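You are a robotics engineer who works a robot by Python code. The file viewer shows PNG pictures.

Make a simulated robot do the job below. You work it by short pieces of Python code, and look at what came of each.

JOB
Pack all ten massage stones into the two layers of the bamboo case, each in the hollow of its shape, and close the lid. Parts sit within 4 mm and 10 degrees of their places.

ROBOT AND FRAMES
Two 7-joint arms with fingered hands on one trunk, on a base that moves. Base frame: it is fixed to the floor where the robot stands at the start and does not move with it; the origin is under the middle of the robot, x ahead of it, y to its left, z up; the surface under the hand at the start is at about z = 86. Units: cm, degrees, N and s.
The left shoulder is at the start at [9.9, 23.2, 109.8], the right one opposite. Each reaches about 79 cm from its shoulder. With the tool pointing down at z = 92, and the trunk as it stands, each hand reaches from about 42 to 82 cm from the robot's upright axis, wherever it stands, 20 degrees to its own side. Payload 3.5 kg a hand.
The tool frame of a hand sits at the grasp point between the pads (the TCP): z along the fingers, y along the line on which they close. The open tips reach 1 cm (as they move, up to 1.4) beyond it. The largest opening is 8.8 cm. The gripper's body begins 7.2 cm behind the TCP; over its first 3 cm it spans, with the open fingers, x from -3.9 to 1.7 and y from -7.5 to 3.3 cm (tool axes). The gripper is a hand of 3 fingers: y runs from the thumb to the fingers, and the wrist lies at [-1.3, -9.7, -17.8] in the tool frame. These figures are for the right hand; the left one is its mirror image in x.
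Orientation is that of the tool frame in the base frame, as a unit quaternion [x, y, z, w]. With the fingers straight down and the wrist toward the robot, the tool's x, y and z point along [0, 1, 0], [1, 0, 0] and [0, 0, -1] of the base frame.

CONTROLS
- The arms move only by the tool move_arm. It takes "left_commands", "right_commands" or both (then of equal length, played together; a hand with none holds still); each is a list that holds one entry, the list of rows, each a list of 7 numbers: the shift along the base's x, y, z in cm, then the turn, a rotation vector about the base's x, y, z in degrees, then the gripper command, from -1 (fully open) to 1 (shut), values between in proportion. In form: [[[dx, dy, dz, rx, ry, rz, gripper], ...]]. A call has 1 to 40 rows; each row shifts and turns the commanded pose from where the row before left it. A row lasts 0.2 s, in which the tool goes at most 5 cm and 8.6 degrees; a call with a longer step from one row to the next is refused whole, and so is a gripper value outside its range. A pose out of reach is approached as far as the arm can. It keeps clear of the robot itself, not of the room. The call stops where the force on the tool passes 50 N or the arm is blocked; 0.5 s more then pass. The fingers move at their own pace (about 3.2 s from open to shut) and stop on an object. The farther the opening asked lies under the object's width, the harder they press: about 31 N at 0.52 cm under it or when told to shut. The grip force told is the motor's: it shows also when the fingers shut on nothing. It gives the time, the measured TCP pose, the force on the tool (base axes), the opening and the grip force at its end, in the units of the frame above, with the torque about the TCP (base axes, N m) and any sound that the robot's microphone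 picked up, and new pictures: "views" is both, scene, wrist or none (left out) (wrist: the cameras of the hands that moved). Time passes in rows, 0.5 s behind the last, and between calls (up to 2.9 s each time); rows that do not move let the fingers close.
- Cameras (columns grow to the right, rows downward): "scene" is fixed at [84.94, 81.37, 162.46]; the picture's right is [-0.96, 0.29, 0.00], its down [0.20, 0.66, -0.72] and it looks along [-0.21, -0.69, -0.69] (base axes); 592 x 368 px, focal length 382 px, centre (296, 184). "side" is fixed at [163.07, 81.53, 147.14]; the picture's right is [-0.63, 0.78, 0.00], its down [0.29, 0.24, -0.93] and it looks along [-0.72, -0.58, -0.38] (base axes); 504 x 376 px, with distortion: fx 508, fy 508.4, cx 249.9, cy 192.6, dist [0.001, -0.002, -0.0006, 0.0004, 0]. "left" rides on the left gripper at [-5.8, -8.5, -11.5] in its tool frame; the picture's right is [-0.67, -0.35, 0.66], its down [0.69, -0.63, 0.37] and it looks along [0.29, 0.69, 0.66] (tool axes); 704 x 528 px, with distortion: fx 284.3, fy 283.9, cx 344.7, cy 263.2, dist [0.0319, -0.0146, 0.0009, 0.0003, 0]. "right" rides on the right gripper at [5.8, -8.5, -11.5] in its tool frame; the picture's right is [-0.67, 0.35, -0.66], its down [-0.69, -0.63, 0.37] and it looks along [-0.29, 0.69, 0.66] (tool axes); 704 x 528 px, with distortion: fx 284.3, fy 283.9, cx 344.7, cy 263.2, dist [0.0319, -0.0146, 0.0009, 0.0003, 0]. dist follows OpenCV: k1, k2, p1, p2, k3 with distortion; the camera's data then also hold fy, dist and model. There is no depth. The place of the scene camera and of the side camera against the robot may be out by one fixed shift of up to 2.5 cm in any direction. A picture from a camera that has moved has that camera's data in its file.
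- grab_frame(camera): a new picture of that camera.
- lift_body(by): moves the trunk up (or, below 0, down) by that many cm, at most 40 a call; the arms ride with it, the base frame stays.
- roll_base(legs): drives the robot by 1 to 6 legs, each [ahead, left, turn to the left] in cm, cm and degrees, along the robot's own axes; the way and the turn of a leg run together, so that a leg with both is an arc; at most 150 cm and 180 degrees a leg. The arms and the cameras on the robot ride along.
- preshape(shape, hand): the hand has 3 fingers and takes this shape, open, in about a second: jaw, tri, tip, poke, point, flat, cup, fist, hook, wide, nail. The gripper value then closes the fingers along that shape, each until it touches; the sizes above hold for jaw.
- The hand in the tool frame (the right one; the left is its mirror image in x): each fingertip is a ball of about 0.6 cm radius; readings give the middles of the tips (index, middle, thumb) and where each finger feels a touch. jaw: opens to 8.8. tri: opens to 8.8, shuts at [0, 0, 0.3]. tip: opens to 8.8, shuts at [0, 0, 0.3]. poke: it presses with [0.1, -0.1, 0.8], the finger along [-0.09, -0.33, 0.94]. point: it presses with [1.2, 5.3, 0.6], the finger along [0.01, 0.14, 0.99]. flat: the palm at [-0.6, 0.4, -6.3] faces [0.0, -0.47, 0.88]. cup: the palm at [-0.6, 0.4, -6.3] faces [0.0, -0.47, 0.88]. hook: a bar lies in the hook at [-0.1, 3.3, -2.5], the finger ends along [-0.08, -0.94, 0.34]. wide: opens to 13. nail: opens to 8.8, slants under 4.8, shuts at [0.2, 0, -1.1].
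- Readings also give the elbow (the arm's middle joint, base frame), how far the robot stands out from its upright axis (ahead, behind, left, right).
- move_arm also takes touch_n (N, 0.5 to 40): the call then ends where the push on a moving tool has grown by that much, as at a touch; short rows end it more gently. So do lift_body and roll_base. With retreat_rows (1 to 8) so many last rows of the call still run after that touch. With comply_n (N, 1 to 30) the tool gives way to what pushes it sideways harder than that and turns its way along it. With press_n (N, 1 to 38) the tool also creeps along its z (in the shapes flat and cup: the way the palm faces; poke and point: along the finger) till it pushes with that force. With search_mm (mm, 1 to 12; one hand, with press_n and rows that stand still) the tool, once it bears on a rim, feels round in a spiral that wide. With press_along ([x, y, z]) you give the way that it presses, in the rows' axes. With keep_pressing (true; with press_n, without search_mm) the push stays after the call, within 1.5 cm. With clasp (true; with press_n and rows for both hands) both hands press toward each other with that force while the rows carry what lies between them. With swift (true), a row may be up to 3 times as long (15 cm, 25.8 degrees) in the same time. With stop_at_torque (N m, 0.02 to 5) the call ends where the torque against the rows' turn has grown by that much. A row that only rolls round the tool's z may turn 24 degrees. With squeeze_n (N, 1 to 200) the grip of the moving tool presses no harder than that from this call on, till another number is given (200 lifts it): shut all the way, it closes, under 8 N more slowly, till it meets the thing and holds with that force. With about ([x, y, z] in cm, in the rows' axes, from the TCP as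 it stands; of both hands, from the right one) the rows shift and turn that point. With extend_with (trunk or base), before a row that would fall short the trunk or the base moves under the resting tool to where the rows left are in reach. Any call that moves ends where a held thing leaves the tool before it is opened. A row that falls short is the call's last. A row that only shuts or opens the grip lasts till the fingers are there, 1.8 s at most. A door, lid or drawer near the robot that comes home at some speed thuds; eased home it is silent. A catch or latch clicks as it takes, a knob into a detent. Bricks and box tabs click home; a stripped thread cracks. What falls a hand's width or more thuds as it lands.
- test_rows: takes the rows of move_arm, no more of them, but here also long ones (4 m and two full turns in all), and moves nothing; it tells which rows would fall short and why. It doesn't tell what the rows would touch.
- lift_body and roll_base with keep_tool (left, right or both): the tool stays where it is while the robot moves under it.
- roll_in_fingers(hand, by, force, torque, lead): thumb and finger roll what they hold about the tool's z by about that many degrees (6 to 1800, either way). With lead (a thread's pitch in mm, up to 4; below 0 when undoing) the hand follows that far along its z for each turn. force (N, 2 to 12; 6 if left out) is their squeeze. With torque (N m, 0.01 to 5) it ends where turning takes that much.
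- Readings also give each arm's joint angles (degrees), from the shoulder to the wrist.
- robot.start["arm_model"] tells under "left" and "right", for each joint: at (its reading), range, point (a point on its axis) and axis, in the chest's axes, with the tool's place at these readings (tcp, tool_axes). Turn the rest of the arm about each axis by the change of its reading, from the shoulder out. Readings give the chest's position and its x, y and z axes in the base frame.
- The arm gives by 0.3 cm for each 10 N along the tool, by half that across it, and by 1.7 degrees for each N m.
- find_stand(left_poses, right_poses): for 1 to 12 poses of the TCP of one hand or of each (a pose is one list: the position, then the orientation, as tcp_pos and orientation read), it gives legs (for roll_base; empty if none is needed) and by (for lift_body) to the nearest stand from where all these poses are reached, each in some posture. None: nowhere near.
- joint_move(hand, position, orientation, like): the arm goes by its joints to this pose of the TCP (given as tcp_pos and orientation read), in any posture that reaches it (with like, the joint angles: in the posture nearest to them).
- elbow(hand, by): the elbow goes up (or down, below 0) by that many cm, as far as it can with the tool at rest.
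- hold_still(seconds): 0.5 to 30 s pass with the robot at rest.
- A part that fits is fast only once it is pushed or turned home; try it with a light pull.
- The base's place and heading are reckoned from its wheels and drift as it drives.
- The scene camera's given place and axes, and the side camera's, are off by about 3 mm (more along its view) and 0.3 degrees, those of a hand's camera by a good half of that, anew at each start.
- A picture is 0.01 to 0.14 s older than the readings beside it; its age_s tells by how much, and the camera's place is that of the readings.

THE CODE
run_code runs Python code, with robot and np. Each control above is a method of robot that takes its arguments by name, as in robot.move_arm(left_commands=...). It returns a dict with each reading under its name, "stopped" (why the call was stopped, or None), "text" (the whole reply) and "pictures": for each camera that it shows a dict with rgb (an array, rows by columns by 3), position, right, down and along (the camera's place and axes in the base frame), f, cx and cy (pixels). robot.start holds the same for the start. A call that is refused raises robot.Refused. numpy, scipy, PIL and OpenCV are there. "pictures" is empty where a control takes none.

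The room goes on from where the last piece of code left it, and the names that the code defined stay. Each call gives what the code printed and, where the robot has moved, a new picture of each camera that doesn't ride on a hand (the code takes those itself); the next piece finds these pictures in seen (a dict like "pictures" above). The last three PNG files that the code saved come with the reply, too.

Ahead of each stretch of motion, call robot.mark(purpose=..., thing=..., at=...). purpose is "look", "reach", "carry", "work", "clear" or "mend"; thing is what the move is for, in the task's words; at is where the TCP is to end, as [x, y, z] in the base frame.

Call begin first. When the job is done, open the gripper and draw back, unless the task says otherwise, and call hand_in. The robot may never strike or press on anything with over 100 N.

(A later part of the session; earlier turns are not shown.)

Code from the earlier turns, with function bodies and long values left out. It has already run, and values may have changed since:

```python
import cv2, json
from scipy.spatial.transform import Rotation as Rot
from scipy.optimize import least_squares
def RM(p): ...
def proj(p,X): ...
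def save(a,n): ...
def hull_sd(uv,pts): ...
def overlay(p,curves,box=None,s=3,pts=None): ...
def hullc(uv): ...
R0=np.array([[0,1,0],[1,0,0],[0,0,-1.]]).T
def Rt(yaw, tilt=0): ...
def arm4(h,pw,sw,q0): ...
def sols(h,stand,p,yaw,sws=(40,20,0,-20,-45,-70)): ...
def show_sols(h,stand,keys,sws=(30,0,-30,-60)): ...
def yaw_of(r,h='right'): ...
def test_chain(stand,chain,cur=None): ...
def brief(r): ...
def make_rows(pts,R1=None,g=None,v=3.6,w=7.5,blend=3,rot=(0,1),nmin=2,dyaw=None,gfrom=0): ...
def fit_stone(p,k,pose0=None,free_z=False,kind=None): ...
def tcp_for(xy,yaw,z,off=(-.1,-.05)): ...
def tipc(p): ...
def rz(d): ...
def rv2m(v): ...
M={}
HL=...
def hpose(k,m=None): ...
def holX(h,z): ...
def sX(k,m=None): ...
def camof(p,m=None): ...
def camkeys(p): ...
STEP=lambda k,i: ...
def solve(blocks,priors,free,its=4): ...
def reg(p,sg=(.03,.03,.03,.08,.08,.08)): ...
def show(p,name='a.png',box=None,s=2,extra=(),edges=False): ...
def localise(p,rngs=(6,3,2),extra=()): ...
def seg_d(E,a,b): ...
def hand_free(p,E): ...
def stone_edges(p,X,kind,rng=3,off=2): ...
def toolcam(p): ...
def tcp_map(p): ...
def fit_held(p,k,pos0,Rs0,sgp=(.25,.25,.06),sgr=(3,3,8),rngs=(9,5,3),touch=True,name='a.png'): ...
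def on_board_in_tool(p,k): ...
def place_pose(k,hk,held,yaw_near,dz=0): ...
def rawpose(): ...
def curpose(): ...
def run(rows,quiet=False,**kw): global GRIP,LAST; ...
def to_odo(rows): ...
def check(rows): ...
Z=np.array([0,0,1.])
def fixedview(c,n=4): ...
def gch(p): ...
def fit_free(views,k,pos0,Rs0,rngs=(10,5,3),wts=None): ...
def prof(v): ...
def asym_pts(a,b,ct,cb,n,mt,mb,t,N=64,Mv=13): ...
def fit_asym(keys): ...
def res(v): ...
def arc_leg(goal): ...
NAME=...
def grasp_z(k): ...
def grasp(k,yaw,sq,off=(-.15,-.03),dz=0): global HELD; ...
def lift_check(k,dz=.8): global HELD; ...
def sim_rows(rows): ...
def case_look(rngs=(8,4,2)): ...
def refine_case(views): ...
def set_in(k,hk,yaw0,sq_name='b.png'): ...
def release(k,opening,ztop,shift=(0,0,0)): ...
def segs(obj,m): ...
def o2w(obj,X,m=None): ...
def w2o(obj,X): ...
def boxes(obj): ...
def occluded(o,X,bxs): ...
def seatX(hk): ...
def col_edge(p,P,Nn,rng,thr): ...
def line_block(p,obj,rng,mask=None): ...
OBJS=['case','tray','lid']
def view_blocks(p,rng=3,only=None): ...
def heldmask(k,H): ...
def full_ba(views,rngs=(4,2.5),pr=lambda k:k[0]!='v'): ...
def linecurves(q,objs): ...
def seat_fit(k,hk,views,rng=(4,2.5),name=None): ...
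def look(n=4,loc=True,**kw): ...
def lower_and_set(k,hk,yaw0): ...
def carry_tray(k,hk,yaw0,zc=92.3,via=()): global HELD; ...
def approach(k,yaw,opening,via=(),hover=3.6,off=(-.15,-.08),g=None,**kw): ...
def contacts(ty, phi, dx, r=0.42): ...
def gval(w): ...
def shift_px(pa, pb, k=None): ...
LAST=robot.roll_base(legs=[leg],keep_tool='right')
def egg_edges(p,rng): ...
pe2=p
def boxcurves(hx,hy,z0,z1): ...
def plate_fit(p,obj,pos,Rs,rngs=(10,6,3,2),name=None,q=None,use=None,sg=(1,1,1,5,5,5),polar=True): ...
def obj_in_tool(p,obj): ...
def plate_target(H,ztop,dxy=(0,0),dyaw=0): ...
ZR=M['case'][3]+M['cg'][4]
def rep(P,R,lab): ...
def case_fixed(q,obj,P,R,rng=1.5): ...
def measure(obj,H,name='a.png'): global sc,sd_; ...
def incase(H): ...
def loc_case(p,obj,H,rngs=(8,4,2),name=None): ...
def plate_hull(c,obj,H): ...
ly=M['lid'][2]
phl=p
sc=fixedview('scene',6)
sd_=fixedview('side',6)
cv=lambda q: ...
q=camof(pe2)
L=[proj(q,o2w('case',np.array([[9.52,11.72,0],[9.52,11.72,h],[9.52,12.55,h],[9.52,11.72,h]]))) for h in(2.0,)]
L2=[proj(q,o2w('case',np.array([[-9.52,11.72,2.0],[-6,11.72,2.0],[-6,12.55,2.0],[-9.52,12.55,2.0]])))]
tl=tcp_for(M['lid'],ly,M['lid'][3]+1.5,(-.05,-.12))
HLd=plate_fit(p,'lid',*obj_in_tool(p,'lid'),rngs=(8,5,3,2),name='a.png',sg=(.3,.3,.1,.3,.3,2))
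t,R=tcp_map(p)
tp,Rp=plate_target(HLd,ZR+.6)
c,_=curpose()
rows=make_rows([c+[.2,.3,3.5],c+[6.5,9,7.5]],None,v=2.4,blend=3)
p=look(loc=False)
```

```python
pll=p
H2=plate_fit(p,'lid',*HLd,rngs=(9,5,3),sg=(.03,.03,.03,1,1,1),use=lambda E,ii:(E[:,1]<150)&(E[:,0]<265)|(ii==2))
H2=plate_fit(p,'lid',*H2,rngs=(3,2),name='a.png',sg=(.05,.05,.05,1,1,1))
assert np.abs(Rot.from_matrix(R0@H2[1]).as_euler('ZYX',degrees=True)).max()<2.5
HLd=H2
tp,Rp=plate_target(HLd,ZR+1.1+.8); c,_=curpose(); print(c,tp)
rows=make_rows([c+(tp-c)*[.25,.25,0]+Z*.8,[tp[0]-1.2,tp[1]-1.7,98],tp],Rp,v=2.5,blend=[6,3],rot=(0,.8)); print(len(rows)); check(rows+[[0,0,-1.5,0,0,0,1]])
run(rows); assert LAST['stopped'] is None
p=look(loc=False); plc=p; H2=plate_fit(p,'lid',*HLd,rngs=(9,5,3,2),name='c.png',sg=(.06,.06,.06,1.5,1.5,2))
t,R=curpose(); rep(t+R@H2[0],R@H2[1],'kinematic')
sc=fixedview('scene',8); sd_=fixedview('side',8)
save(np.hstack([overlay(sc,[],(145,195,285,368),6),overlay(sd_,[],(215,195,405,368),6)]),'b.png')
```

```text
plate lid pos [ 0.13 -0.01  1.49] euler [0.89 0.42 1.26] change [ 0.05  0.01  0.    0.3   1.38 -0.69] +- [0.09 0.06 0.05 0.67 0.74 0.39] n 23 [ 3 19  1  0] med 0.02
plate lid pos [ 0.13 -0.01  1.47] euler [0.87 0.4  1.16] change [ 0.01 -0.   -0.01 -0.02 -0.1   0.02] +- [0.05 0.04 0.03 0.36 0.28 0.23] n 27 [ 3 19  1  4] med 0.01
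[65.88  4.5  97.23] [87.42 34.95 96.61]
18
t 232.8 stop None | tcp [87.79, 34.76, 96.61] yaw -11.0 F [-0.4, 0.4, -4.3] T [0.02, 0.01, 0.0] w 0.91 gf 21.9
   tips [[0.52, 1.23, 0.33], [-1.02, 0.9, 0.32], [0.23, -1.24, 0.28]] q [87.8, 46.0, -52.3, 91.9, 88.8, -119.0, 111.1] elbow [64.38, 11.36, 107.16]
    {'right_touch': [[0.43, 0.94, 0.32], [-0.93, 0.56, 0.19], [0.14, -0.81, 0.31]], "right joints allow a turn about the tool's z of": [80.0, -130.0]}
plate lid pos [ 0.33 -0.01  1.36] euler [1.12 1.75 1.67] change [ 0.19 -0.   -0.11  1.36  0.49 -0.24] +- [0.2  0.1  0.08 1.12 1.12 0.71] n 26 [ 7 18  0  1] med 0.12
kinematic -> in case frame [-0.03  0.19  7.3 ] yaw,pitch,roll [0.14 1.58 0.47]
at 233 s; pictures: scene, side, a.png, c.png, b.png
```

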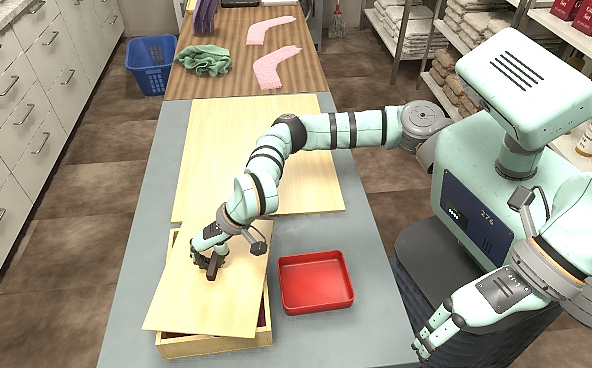

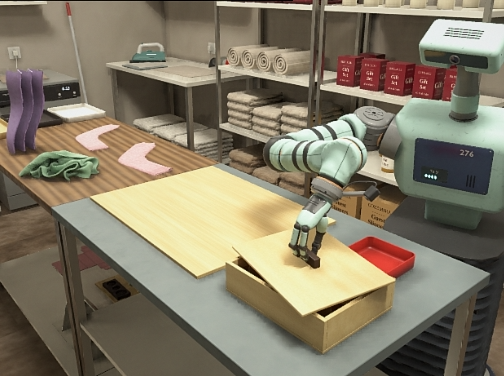

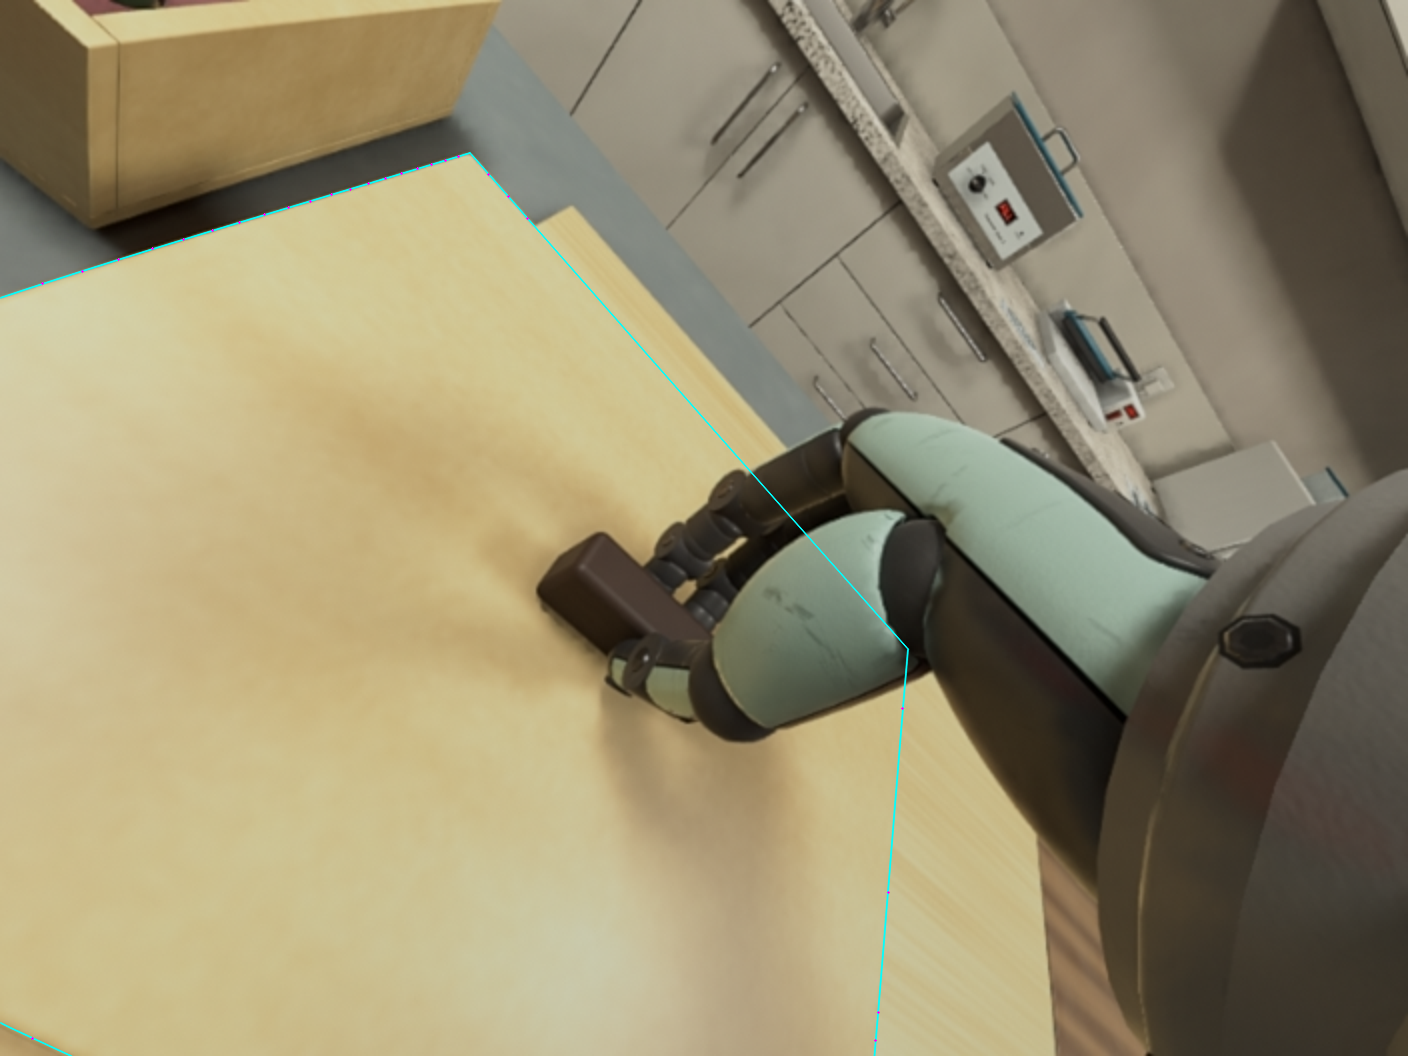

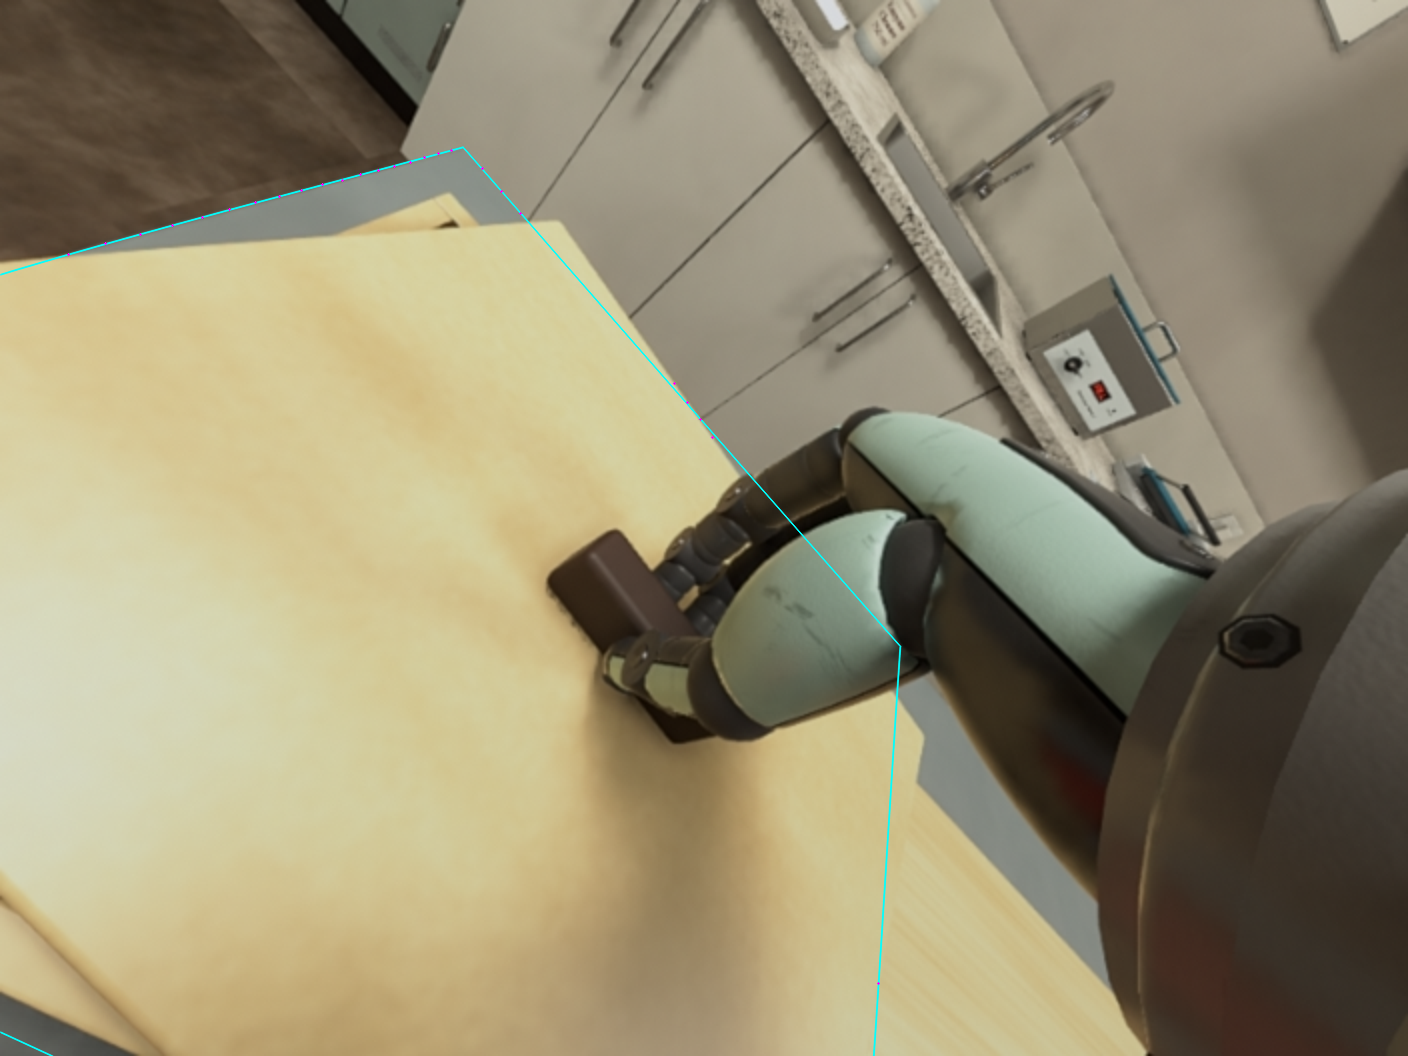

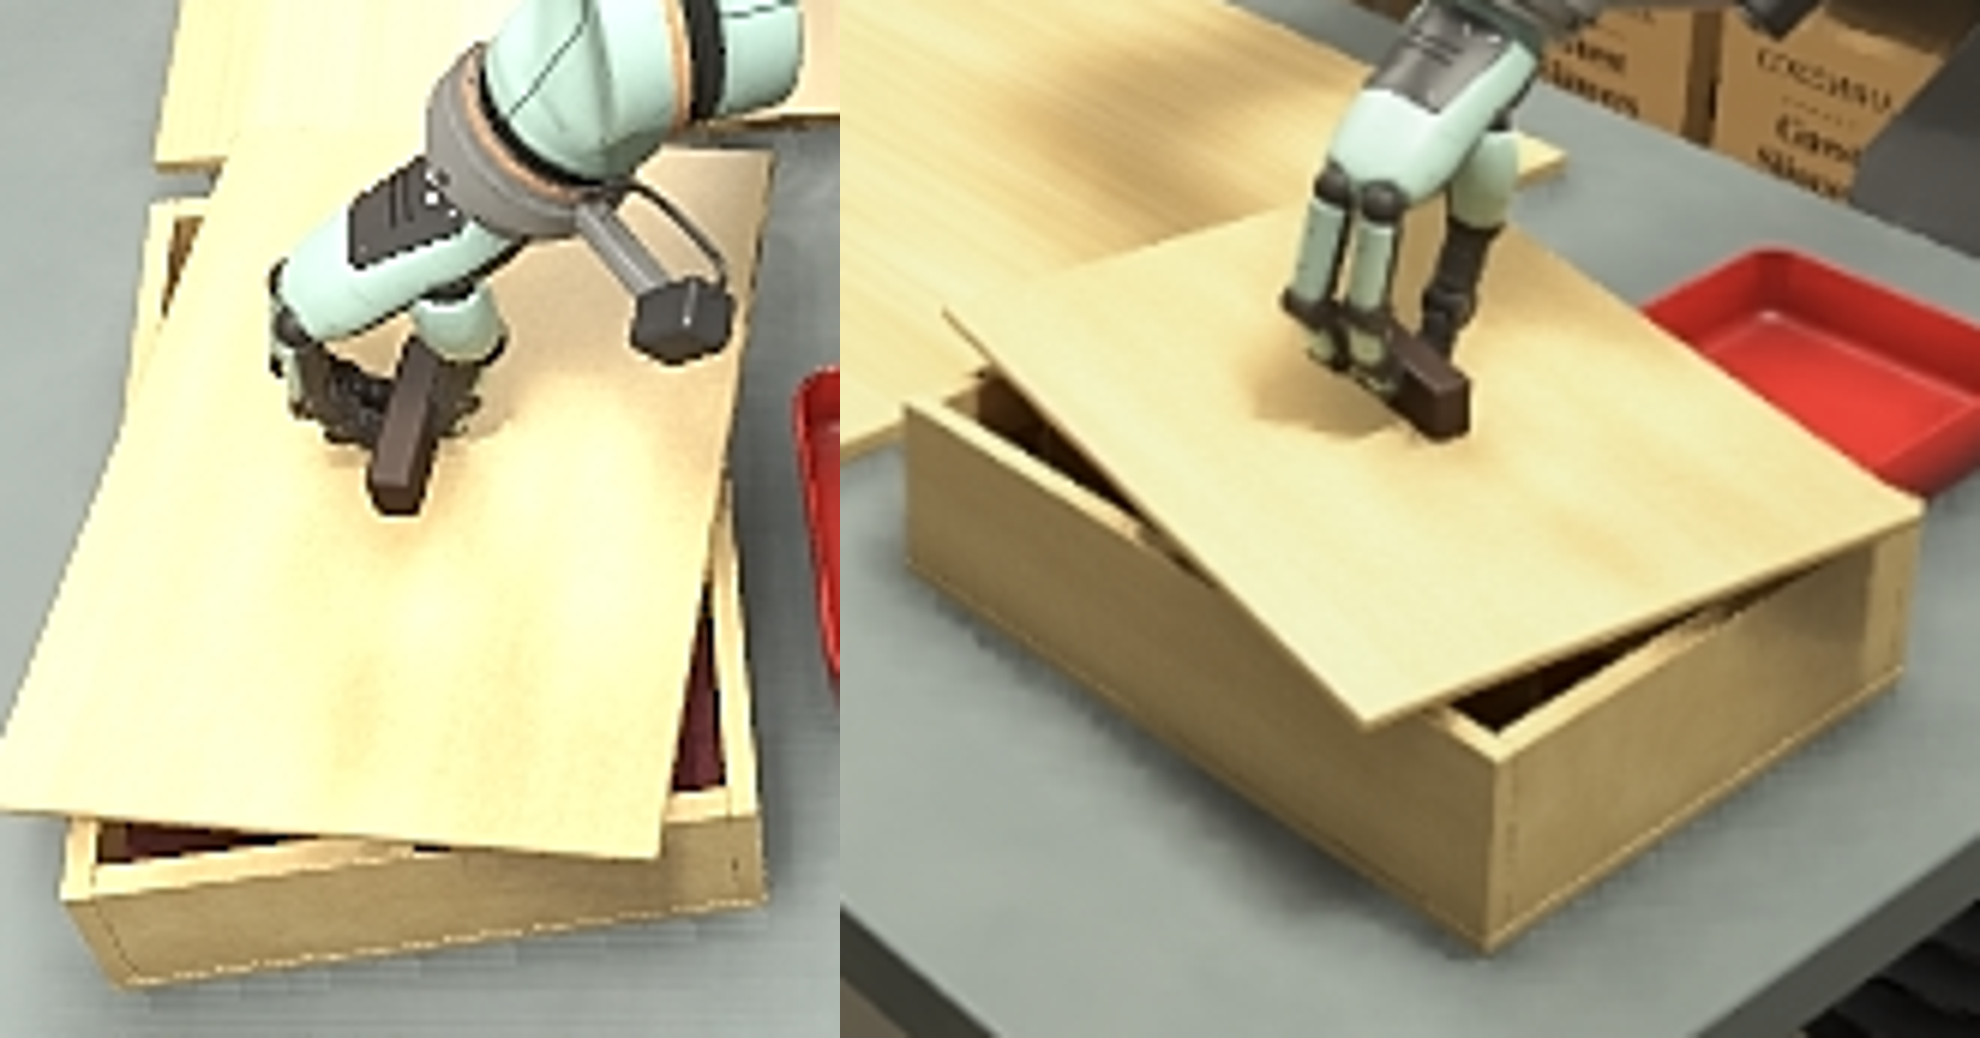

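```python
def lid_joint(p,H,fixed,rngs=(6,3,2),name='a.png'):
    """lid pose in the tool and the tool's pose, from the hand camera and both fixed cameras"""
    Sg=segs('lid',M); ts=np.linspace(.02,.98,50); ii=np.repeat(np.arange(4),len(ts)); tt=np.tile(ts,4)
    X=Sg[ii,0]*(1-tt)[:,None]+Sg[ii,1]*tt[:,None]; D=(Sg[ii,1]-Sg[ii,0])*.002
    Sc=segs('case',M); Sc=Sc[np.arange(len(Sc))%7<2]; ts=np.linspace(.005,.995,100); jj=np.repeat(np.arange(4),len(ts)); tt=np.tile(ts,4)
    XC=o2w('case',Sc[jj,0]*(1-tt)[:,None]+Sc[jj,1]*tt[:,None]); DC=((Sc[jj,1]-Sc[jj,0])*.002)@rz(M['case'][2]).T
    c=toolcam(p); v=np.r_[np.zeros(6),M[p['id']],0,0]
    def state(v):
        m=dict(M); m[p['id']]=v[6:12]; q=camof(p,m); R=RM(q).T@RM(c); return q,q['position']-R@c['position'],R,H[0]+v[:3],rv2m(v[3:6])@H[1]
    def W(X,v):
        q,t,R,P,Rs=state(v); return ((X*np.r_[1+v[12:14]/M['lg'][:2],1])@Rs.T+P)@R.T+t
    def samp(q,Y,Y2,rng,thr):
        Pp=proj(q,Y); T=proj(q,Y2)-Pp; T/=np.linalg.norm(T,axis=1,keepdims=True)+1e-12; Nn=np.c_[T[:,1],-T[:,0]]; E,ok=col_edge(q,Pp,Nn,rng,thr)
        Xc=(Y-q['position'])@RM(q).T; return E,Nn,ok&(Xc[:,2]>0)&(np.hypot(Xc[:,0],Xc[:,1])<1.6*Xc[:,2]),Pp
    for rng in rngs:
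        q,t,R,P,Rs=state(v); O=[]
        E,Nn,ok,_=samp(q,W(X,v),W(X+D,v),rng,4); ok&=hand_free(p,E); O.append((None,ok,E,Nn))
        for f in fixed:
            E,Nn,ok,_=samp(f,W(X,v),W(X+D,v),max(1.2,rng/2),8)
            hp=proj(f,np.array([[x_,y_,z_] for x_ in(-4.5,3.5) for y_,z_ in((5,0),(-4,0),(5,-8),(-14,-14),(-5,-23),(-22,-23),(-22,-14))]+[[8,-10,-9.5]])@R.T+t); ok&=hull_sd(hp,E)>0
            O.append((f,ok,E,Nn))
        EC,NC,okc,Pp=samp(q,XC,XC+DC,min(rng,5),4); poly=plate_hull(c,'lid',(P,Rs))
        okc&=hand_free(p,EC)&np.array([cv2.pointPolygonTest(poly,(float(e[0]),float(e[1])),True)<-3 for e in Pp])
        def res(v):
            q=state(v)[0]; r=[((proj(f or q,W(X[ok],v))-E[ok])*Nn[ok]).sum(1)/(.7 if f else .8) for f,ok,E,Nn in O if ok.any()]
            if okc.any(): r.append(((proj(q,XC[okc])-EC[okc])*NC[okc]).sum(1)/1.2)
            r=np.concatenate(r); k=max(1,rng/3); r=k*np.sign(r)*np.sqrt(np.log1p((r/k)**2))
            return np.r_[r,v[:3]/[.3,.3,.1],v[3:6]/5,v[6:9]/.08,v[9:12]/.12,v[12:14]/.04]
        s=least_squares(res,v,x_scale=[.1]*3+[1]*3+[.1]*8); v=s.x
    sd=np.sqrt(np.diag(np.linalg.inv(s.jac.T@s.jac))); q,t,R,P,Rs=state(v); M[p['id']]=v[6:12]; p['loc']=True
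    print('lid in tool',P.round(2),Rot.from_matrix(R0@Rs).as_euler('ZYX',degrees=True).round(2),'+-',sd[:6].round(2),'view',v[6:12].round(2),'size',v[12:].round(2),[np.bincount(ii[o[1]],minlength=4).tolist() for o in O],np.bincount(jj[okc],minlength=4),'med',np.median(np.abs(s.fun)).round(2))
    rep(t+R@P,R@Rs,'joint')
    if name:
        save(overlay(q,[plate_hull(c,'lid',(P,Rs)).astype(float)],None,2,np.vstack([O[0][2][O[0][1]],EC[okc]])),name)
        if len(fixed)==2: save(np.hstack([overlay(f,[plate_hull(f,'lid',(t+R@P,R@Rs)).astype(float)],b,5,E[ok]) for (f,ok,E,_),b in zip(O[1:],((135,195,285,368),(215,195,405,368)))]),'b.png')
    return P,Rs
Hi=(HLd[0].copy(),R0@rz(-12.5))
c=toolcam(plc); cx_,cy_=M['lg'][:2]
s=least_squares(lambda v:np.r_[(proj(c,np.array([[cx_,cy_,0],[cx_,-cy_,0]])@(rv2m(v[3:])@Hi[1]).T+Hi[0]+v[:3])-np.array([[559,220],[924,737]])/2+.5).ravel(),v[:3]/.1,v[3:]/5],np.zeros(6))
Hi=(Hi[0]+s.x[:3],rv2m(s.x[3:])@Hi[1]); print(s.x.round(2))
H2=lid_joint(plc,Hi,[],name=None)
p=look(n=2,loc=False); sc=fixedview('scene',2); sd_=fixedview('side',2)
H3=lid_joint(p,H2,[],name=None)
H3=lid_joint(p,H3,[sc,sd_])
```

```text
[ 0.   -0.01  0.01  3.48  0.4  -0.1 ]
lid in tool [-0.15 -0.01  1.55] [-11.51   3.04   0.1 ] +- [0.12 0.03 0.08 0.45 0.36 0.36] view [ 0.    0.03 -0.    0.    0.    0.01] size [-0.02  0.  ] [[25, 38, 2, 7]] [ 4 22  7  0] med 0.02
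joint -> in case frame [-0.07 -0.26  7.15] yaw,pitch,roll [-12.47   2.75  -0.99]
lid in tool [-0.08 -0.11  1.58] [-11.73   2.7    0.02] +- [0.1  0.03 0.07 0.38 0.3  0.3 ] view [ 0.    0.03 -0.    0.    0.    0.01] size [ 0.01 -0.01] [[25, 38, 5, 7]] [ 4 22  7  0] med 0.02
joint -> in case frame [-0.16 -0.19  7.12] yaw,pitch,roll [-12.69   2.4   -1.06]
lid in tool [ 0.   -0.07  1.66] [-11.93   2.43  -0.27] +- [0.03 0.01 0.02 0.11 0.1  0.09] view [ 0.    0.07 -0.06 -0.06  0.06  0.03] size [0.05 0.01] [[25, 38, 6, 7], [42, 50, 28, 0], [50, 50, 28, 14]] [ 4 23  7  0] med 0.27
joint -> in case frame [-0.13 -0.07  6.98] yaw,pitch,roll [-12.87   2.16  -1.42]
at 233 s; pictures: a.png, b.png
```

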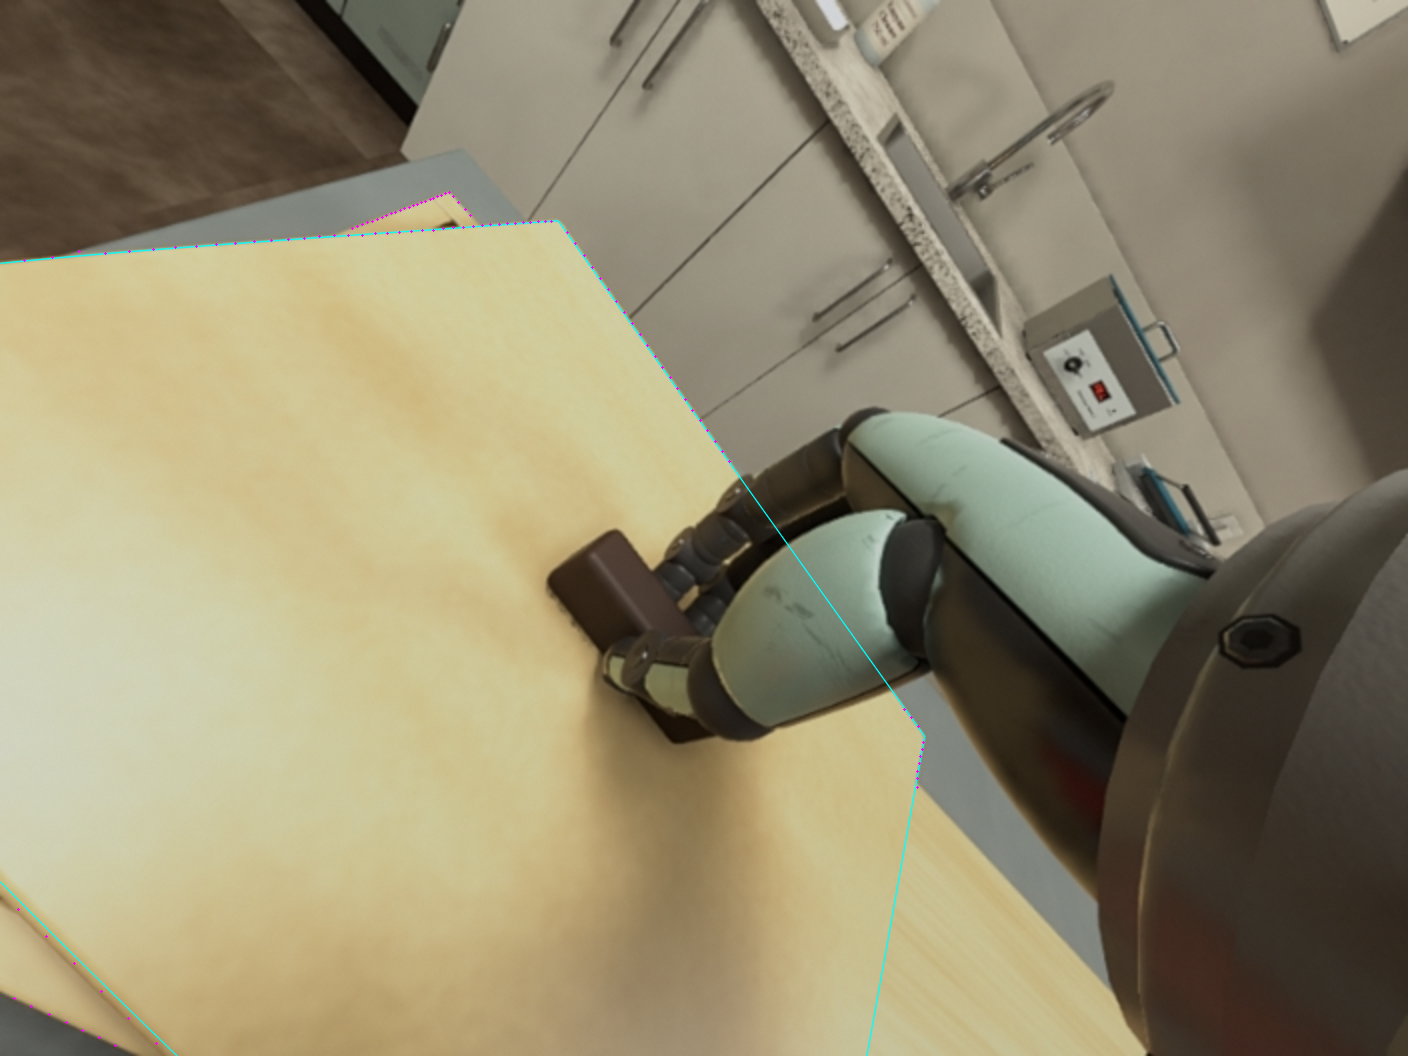

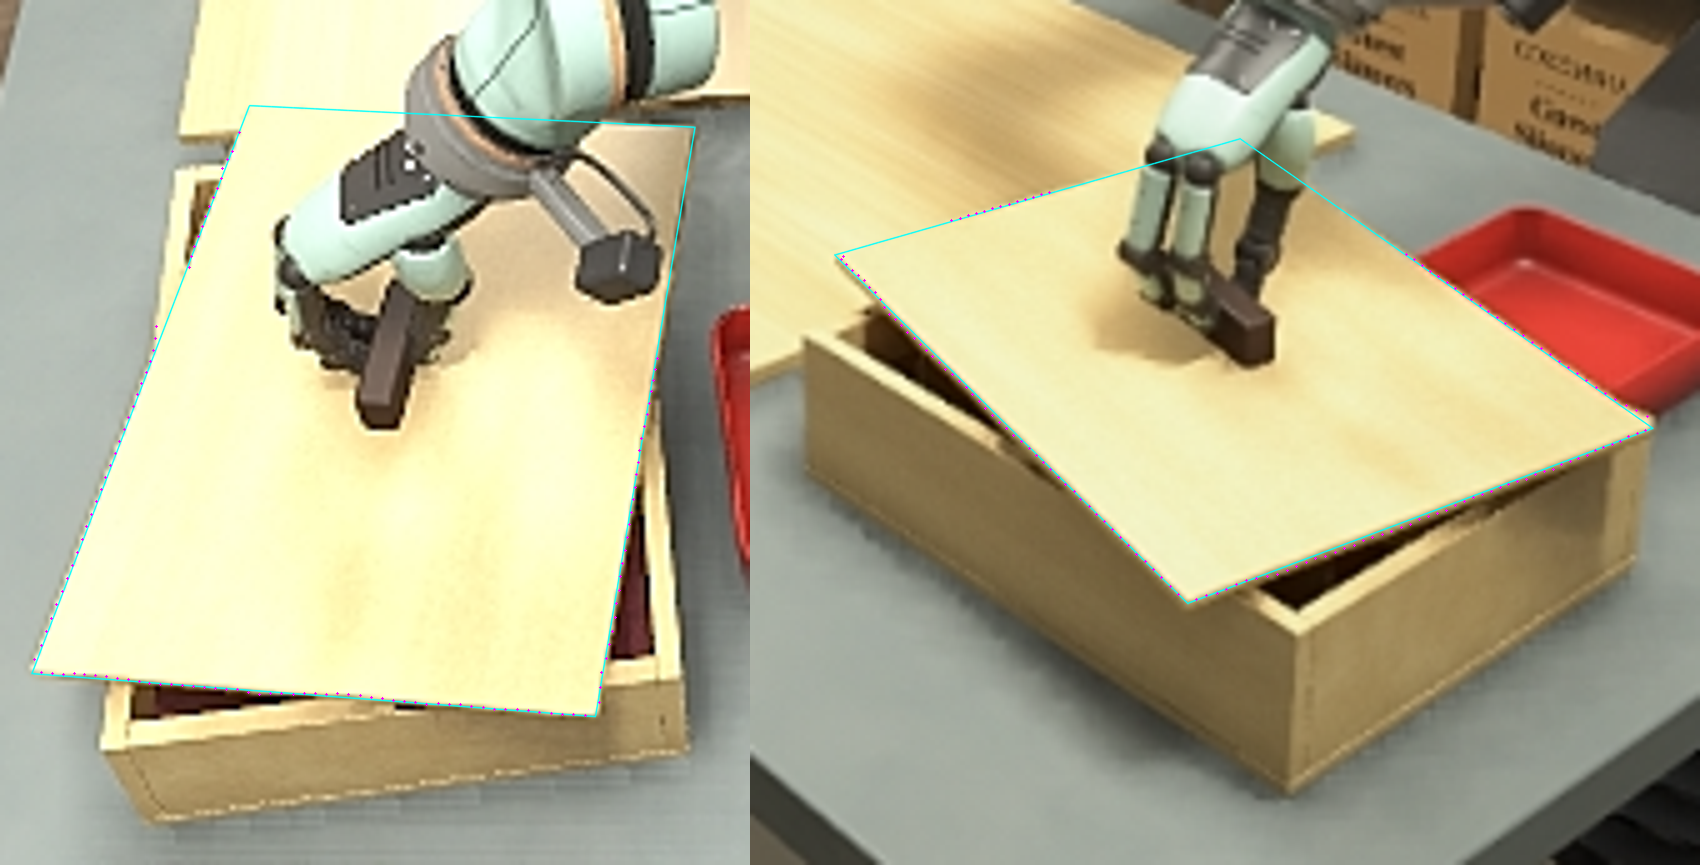

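```python
HLd=H3
tp,Rp=plate_target(HLd,ZR+1.1+.6); c,Rc=curpose()
rv=np.degrees(Rot.from_matrix(Rp@Rc.T).as_rotvec()); d=tp-c; print(rv,d)
Rl=Rc@HLd[1]; n_=Rl[:,2]; tilt=np.cross(n_,Z); tilt=np.degrees(np.arcsin(np.linalg.norm(tilt)))*tilt/np.linalg.norm(tilt)
dy=np.degrees(Rot.from_matrix(Rp@(rv2m(tilt)@Rc).T).as_rotvec()); print(tilt,dy)
N=9; u=np.arange(N+1)/N; sy=u**3*(10-15*u+6*u*u)*.5+.5*u*u*(3-2*u); ut=np.clip(u*3,0,1); st=ut*(2-ut)
Rs_=[rz(dy[2]*a)@rv2m(tilt*b) for a,b in zip(sy,st)]
rows=[[*map(float,d*(st[i+1]-st[i])),*map(float,np.degrees(Rot.from_matrix(Rs_[i+1]@Rs_[i].T).as_rotvec())),1] for i in range(N)]
check(rows+[[0,0,-1.4,0,0,0,1]])
robot.mark(purpose="carry",thing=NAME['lid'],at=list(map(float,tp-Z*1.1)))
run(rows); assert LAST['stopped'] is None
p=look(n=2,loc=False); sc=fixedview('scene',3); sd_=fixedview('side',3)
H3=lid_joint(p,HLd,[sc,sd_],rngs=(8,5,3,2))
```

```text
[ 0.77 -2.47 12.84] [0.07 0.03 0.02]
[ 0.48 -2.54  0.  ] [ 0.    0.   12.84]
t 234.8 stop None | tcp [87.85, 34.67, 96.69] yaw 1.9 F [-0.9, 0.4, -4.3] T [0.03, 0.0, 0.01] w 0.96 gf 22.0
   tips [[0.48, 1.08, 0.31], [-1.02, 1.05, 0.31], [0.02, -1.23, 0.19]] q [83.3, 48.7, -47.8, 95.9, 82.9, -107.5, 93.5] elbow [63.5, 9.31, 105.67]
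    {'right_touch': [[0.44, 0.72, 0.25], [-0.98, 0.74, 0.28], [-0.05, -0.78, 0.26]], "right joints allow a turn about the tool's z of": [60.0, -120.0]}
lid in tool [-0.17 -0.11  1.64] [-6.49  3.6  -0.93] +- [0.04 0.02 0.03 0.11 0.13 0.09] view [-0.05  0.06 -0.01 -0.05  0.12 -0.09] size [0.05 0.03] [[24, 36, 4, 20], [42, 50, 25, 9], [50, 50, 23, 18]] [0 0 0 0] med 0.28
joint -> in case frame [ 0.03 -0.16  7.05] yaw,pitch,roll [ 5.36  0.95 -0.93]
at 235 s; pictures: scene, side, a.png, b.png
```

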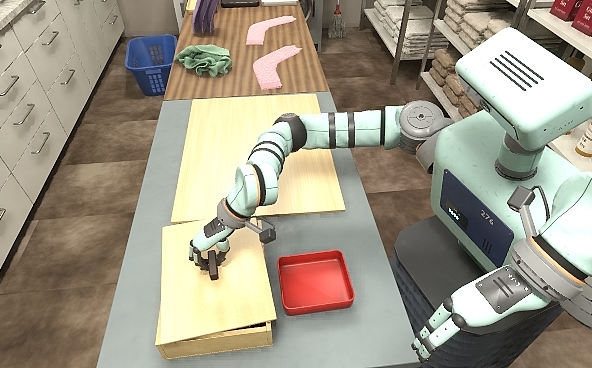

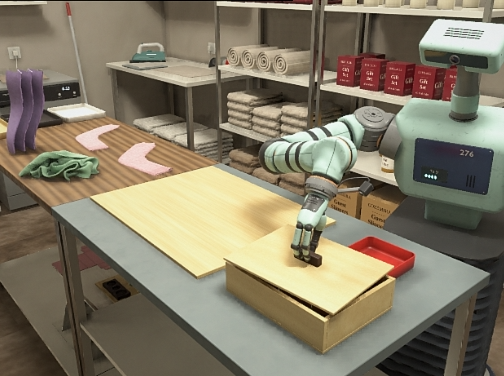

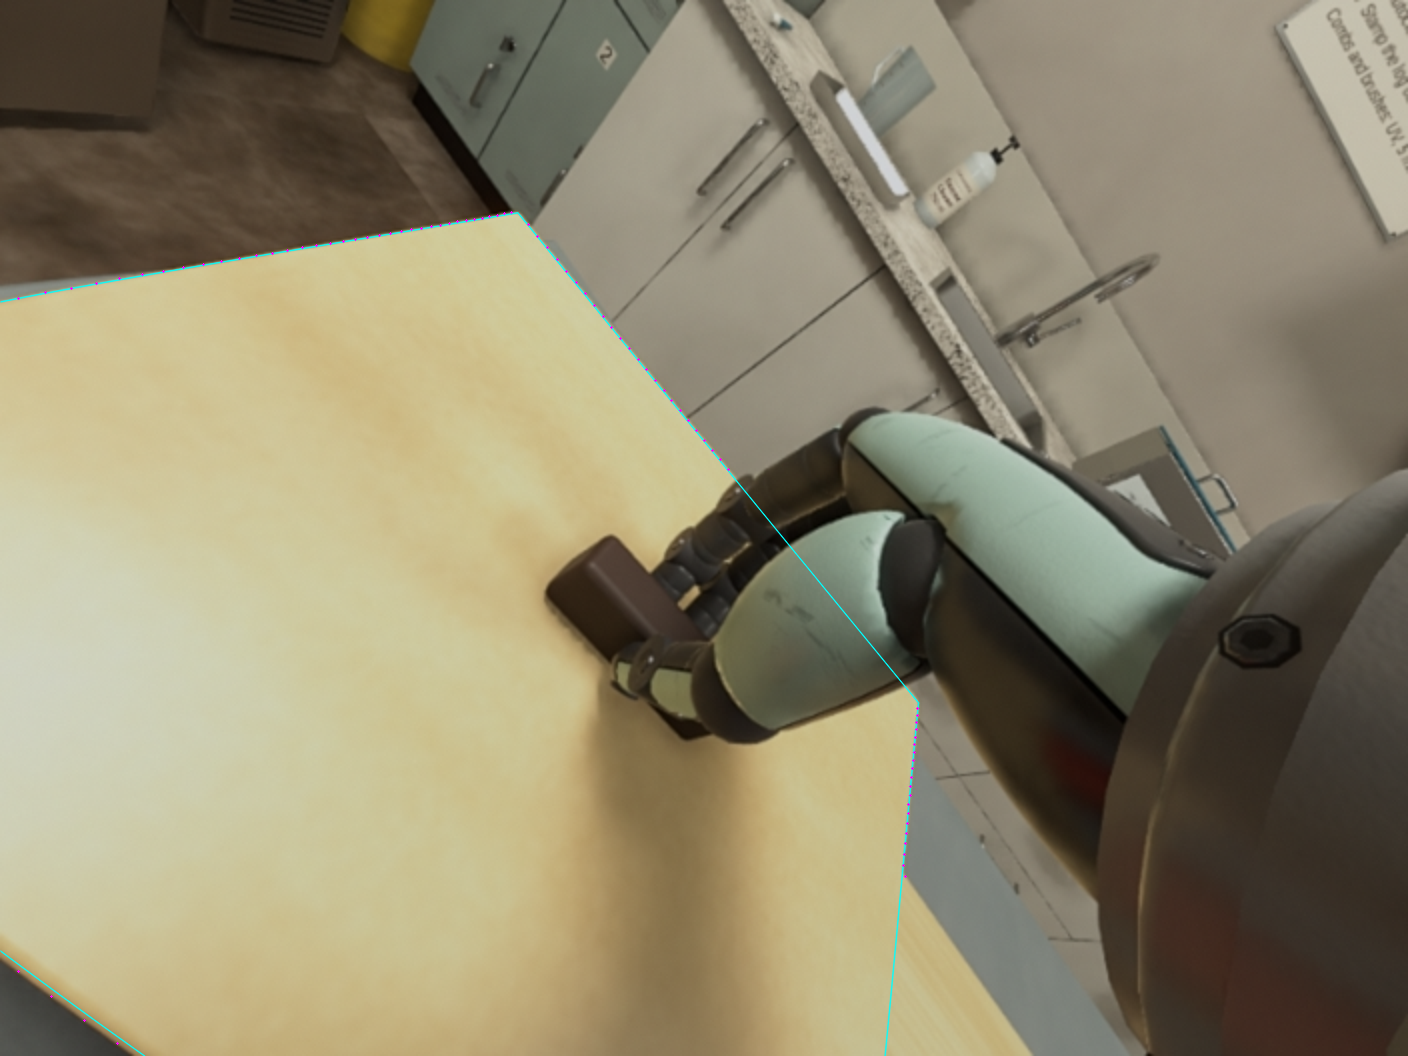

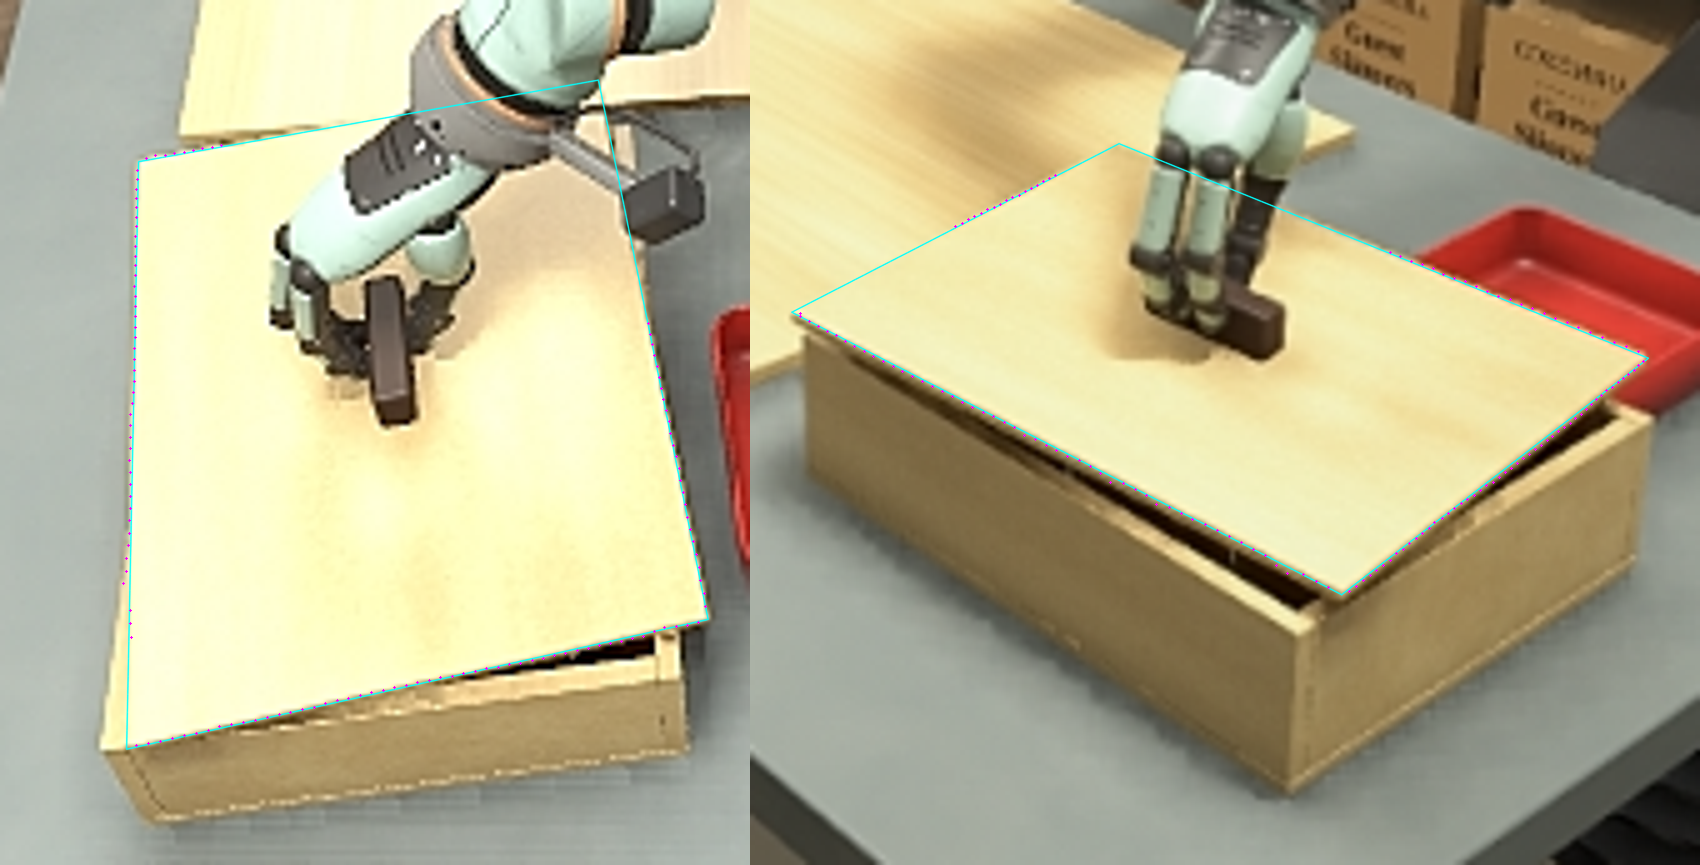

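```python
sc=fixedview('scene',8); sd_=fixedview('side',8)
def gam(q,g=.55): q=dict(q); q['rgb']=(255*(q['rgb']/255.)**g).astype(np.uint8); return q
t,R=tcp_map(p); Pw,Rw=t+R@H3[0],R@H3[1]
def rect(x,y,z): return np.array([[x,y,z],[-x,y,z],[-x,-y,z],[x,-y,z]])
save(overlay(gam(sd_),[],(220,245,400,345),10),'a.png')
save(overlay(gam(sd_),[proj(sd_,rect(9.28,12.31,-1.1)@Rw.T+Pw),proj(sd_,o2w('case',rect(9.52,12.55,5.3)))],(220,245,400,345),10),'b.png')
save(overlay(gam(sc),[],(150,305,285,365),12),'c.png')
for q in(sc,sd_): case_fixed(q,'lid',Pw,Rw)
```

```text
case rim shift [0.04 0.03 0.4 ] [ 6 14  0  2  8  0  0  0] 0.13
   case rim shift [0.   0.02 0.19] [14 15  3  3  1  0  0  0] 0.04
at 235 s; pictures: a.png, b.png, c.png
```

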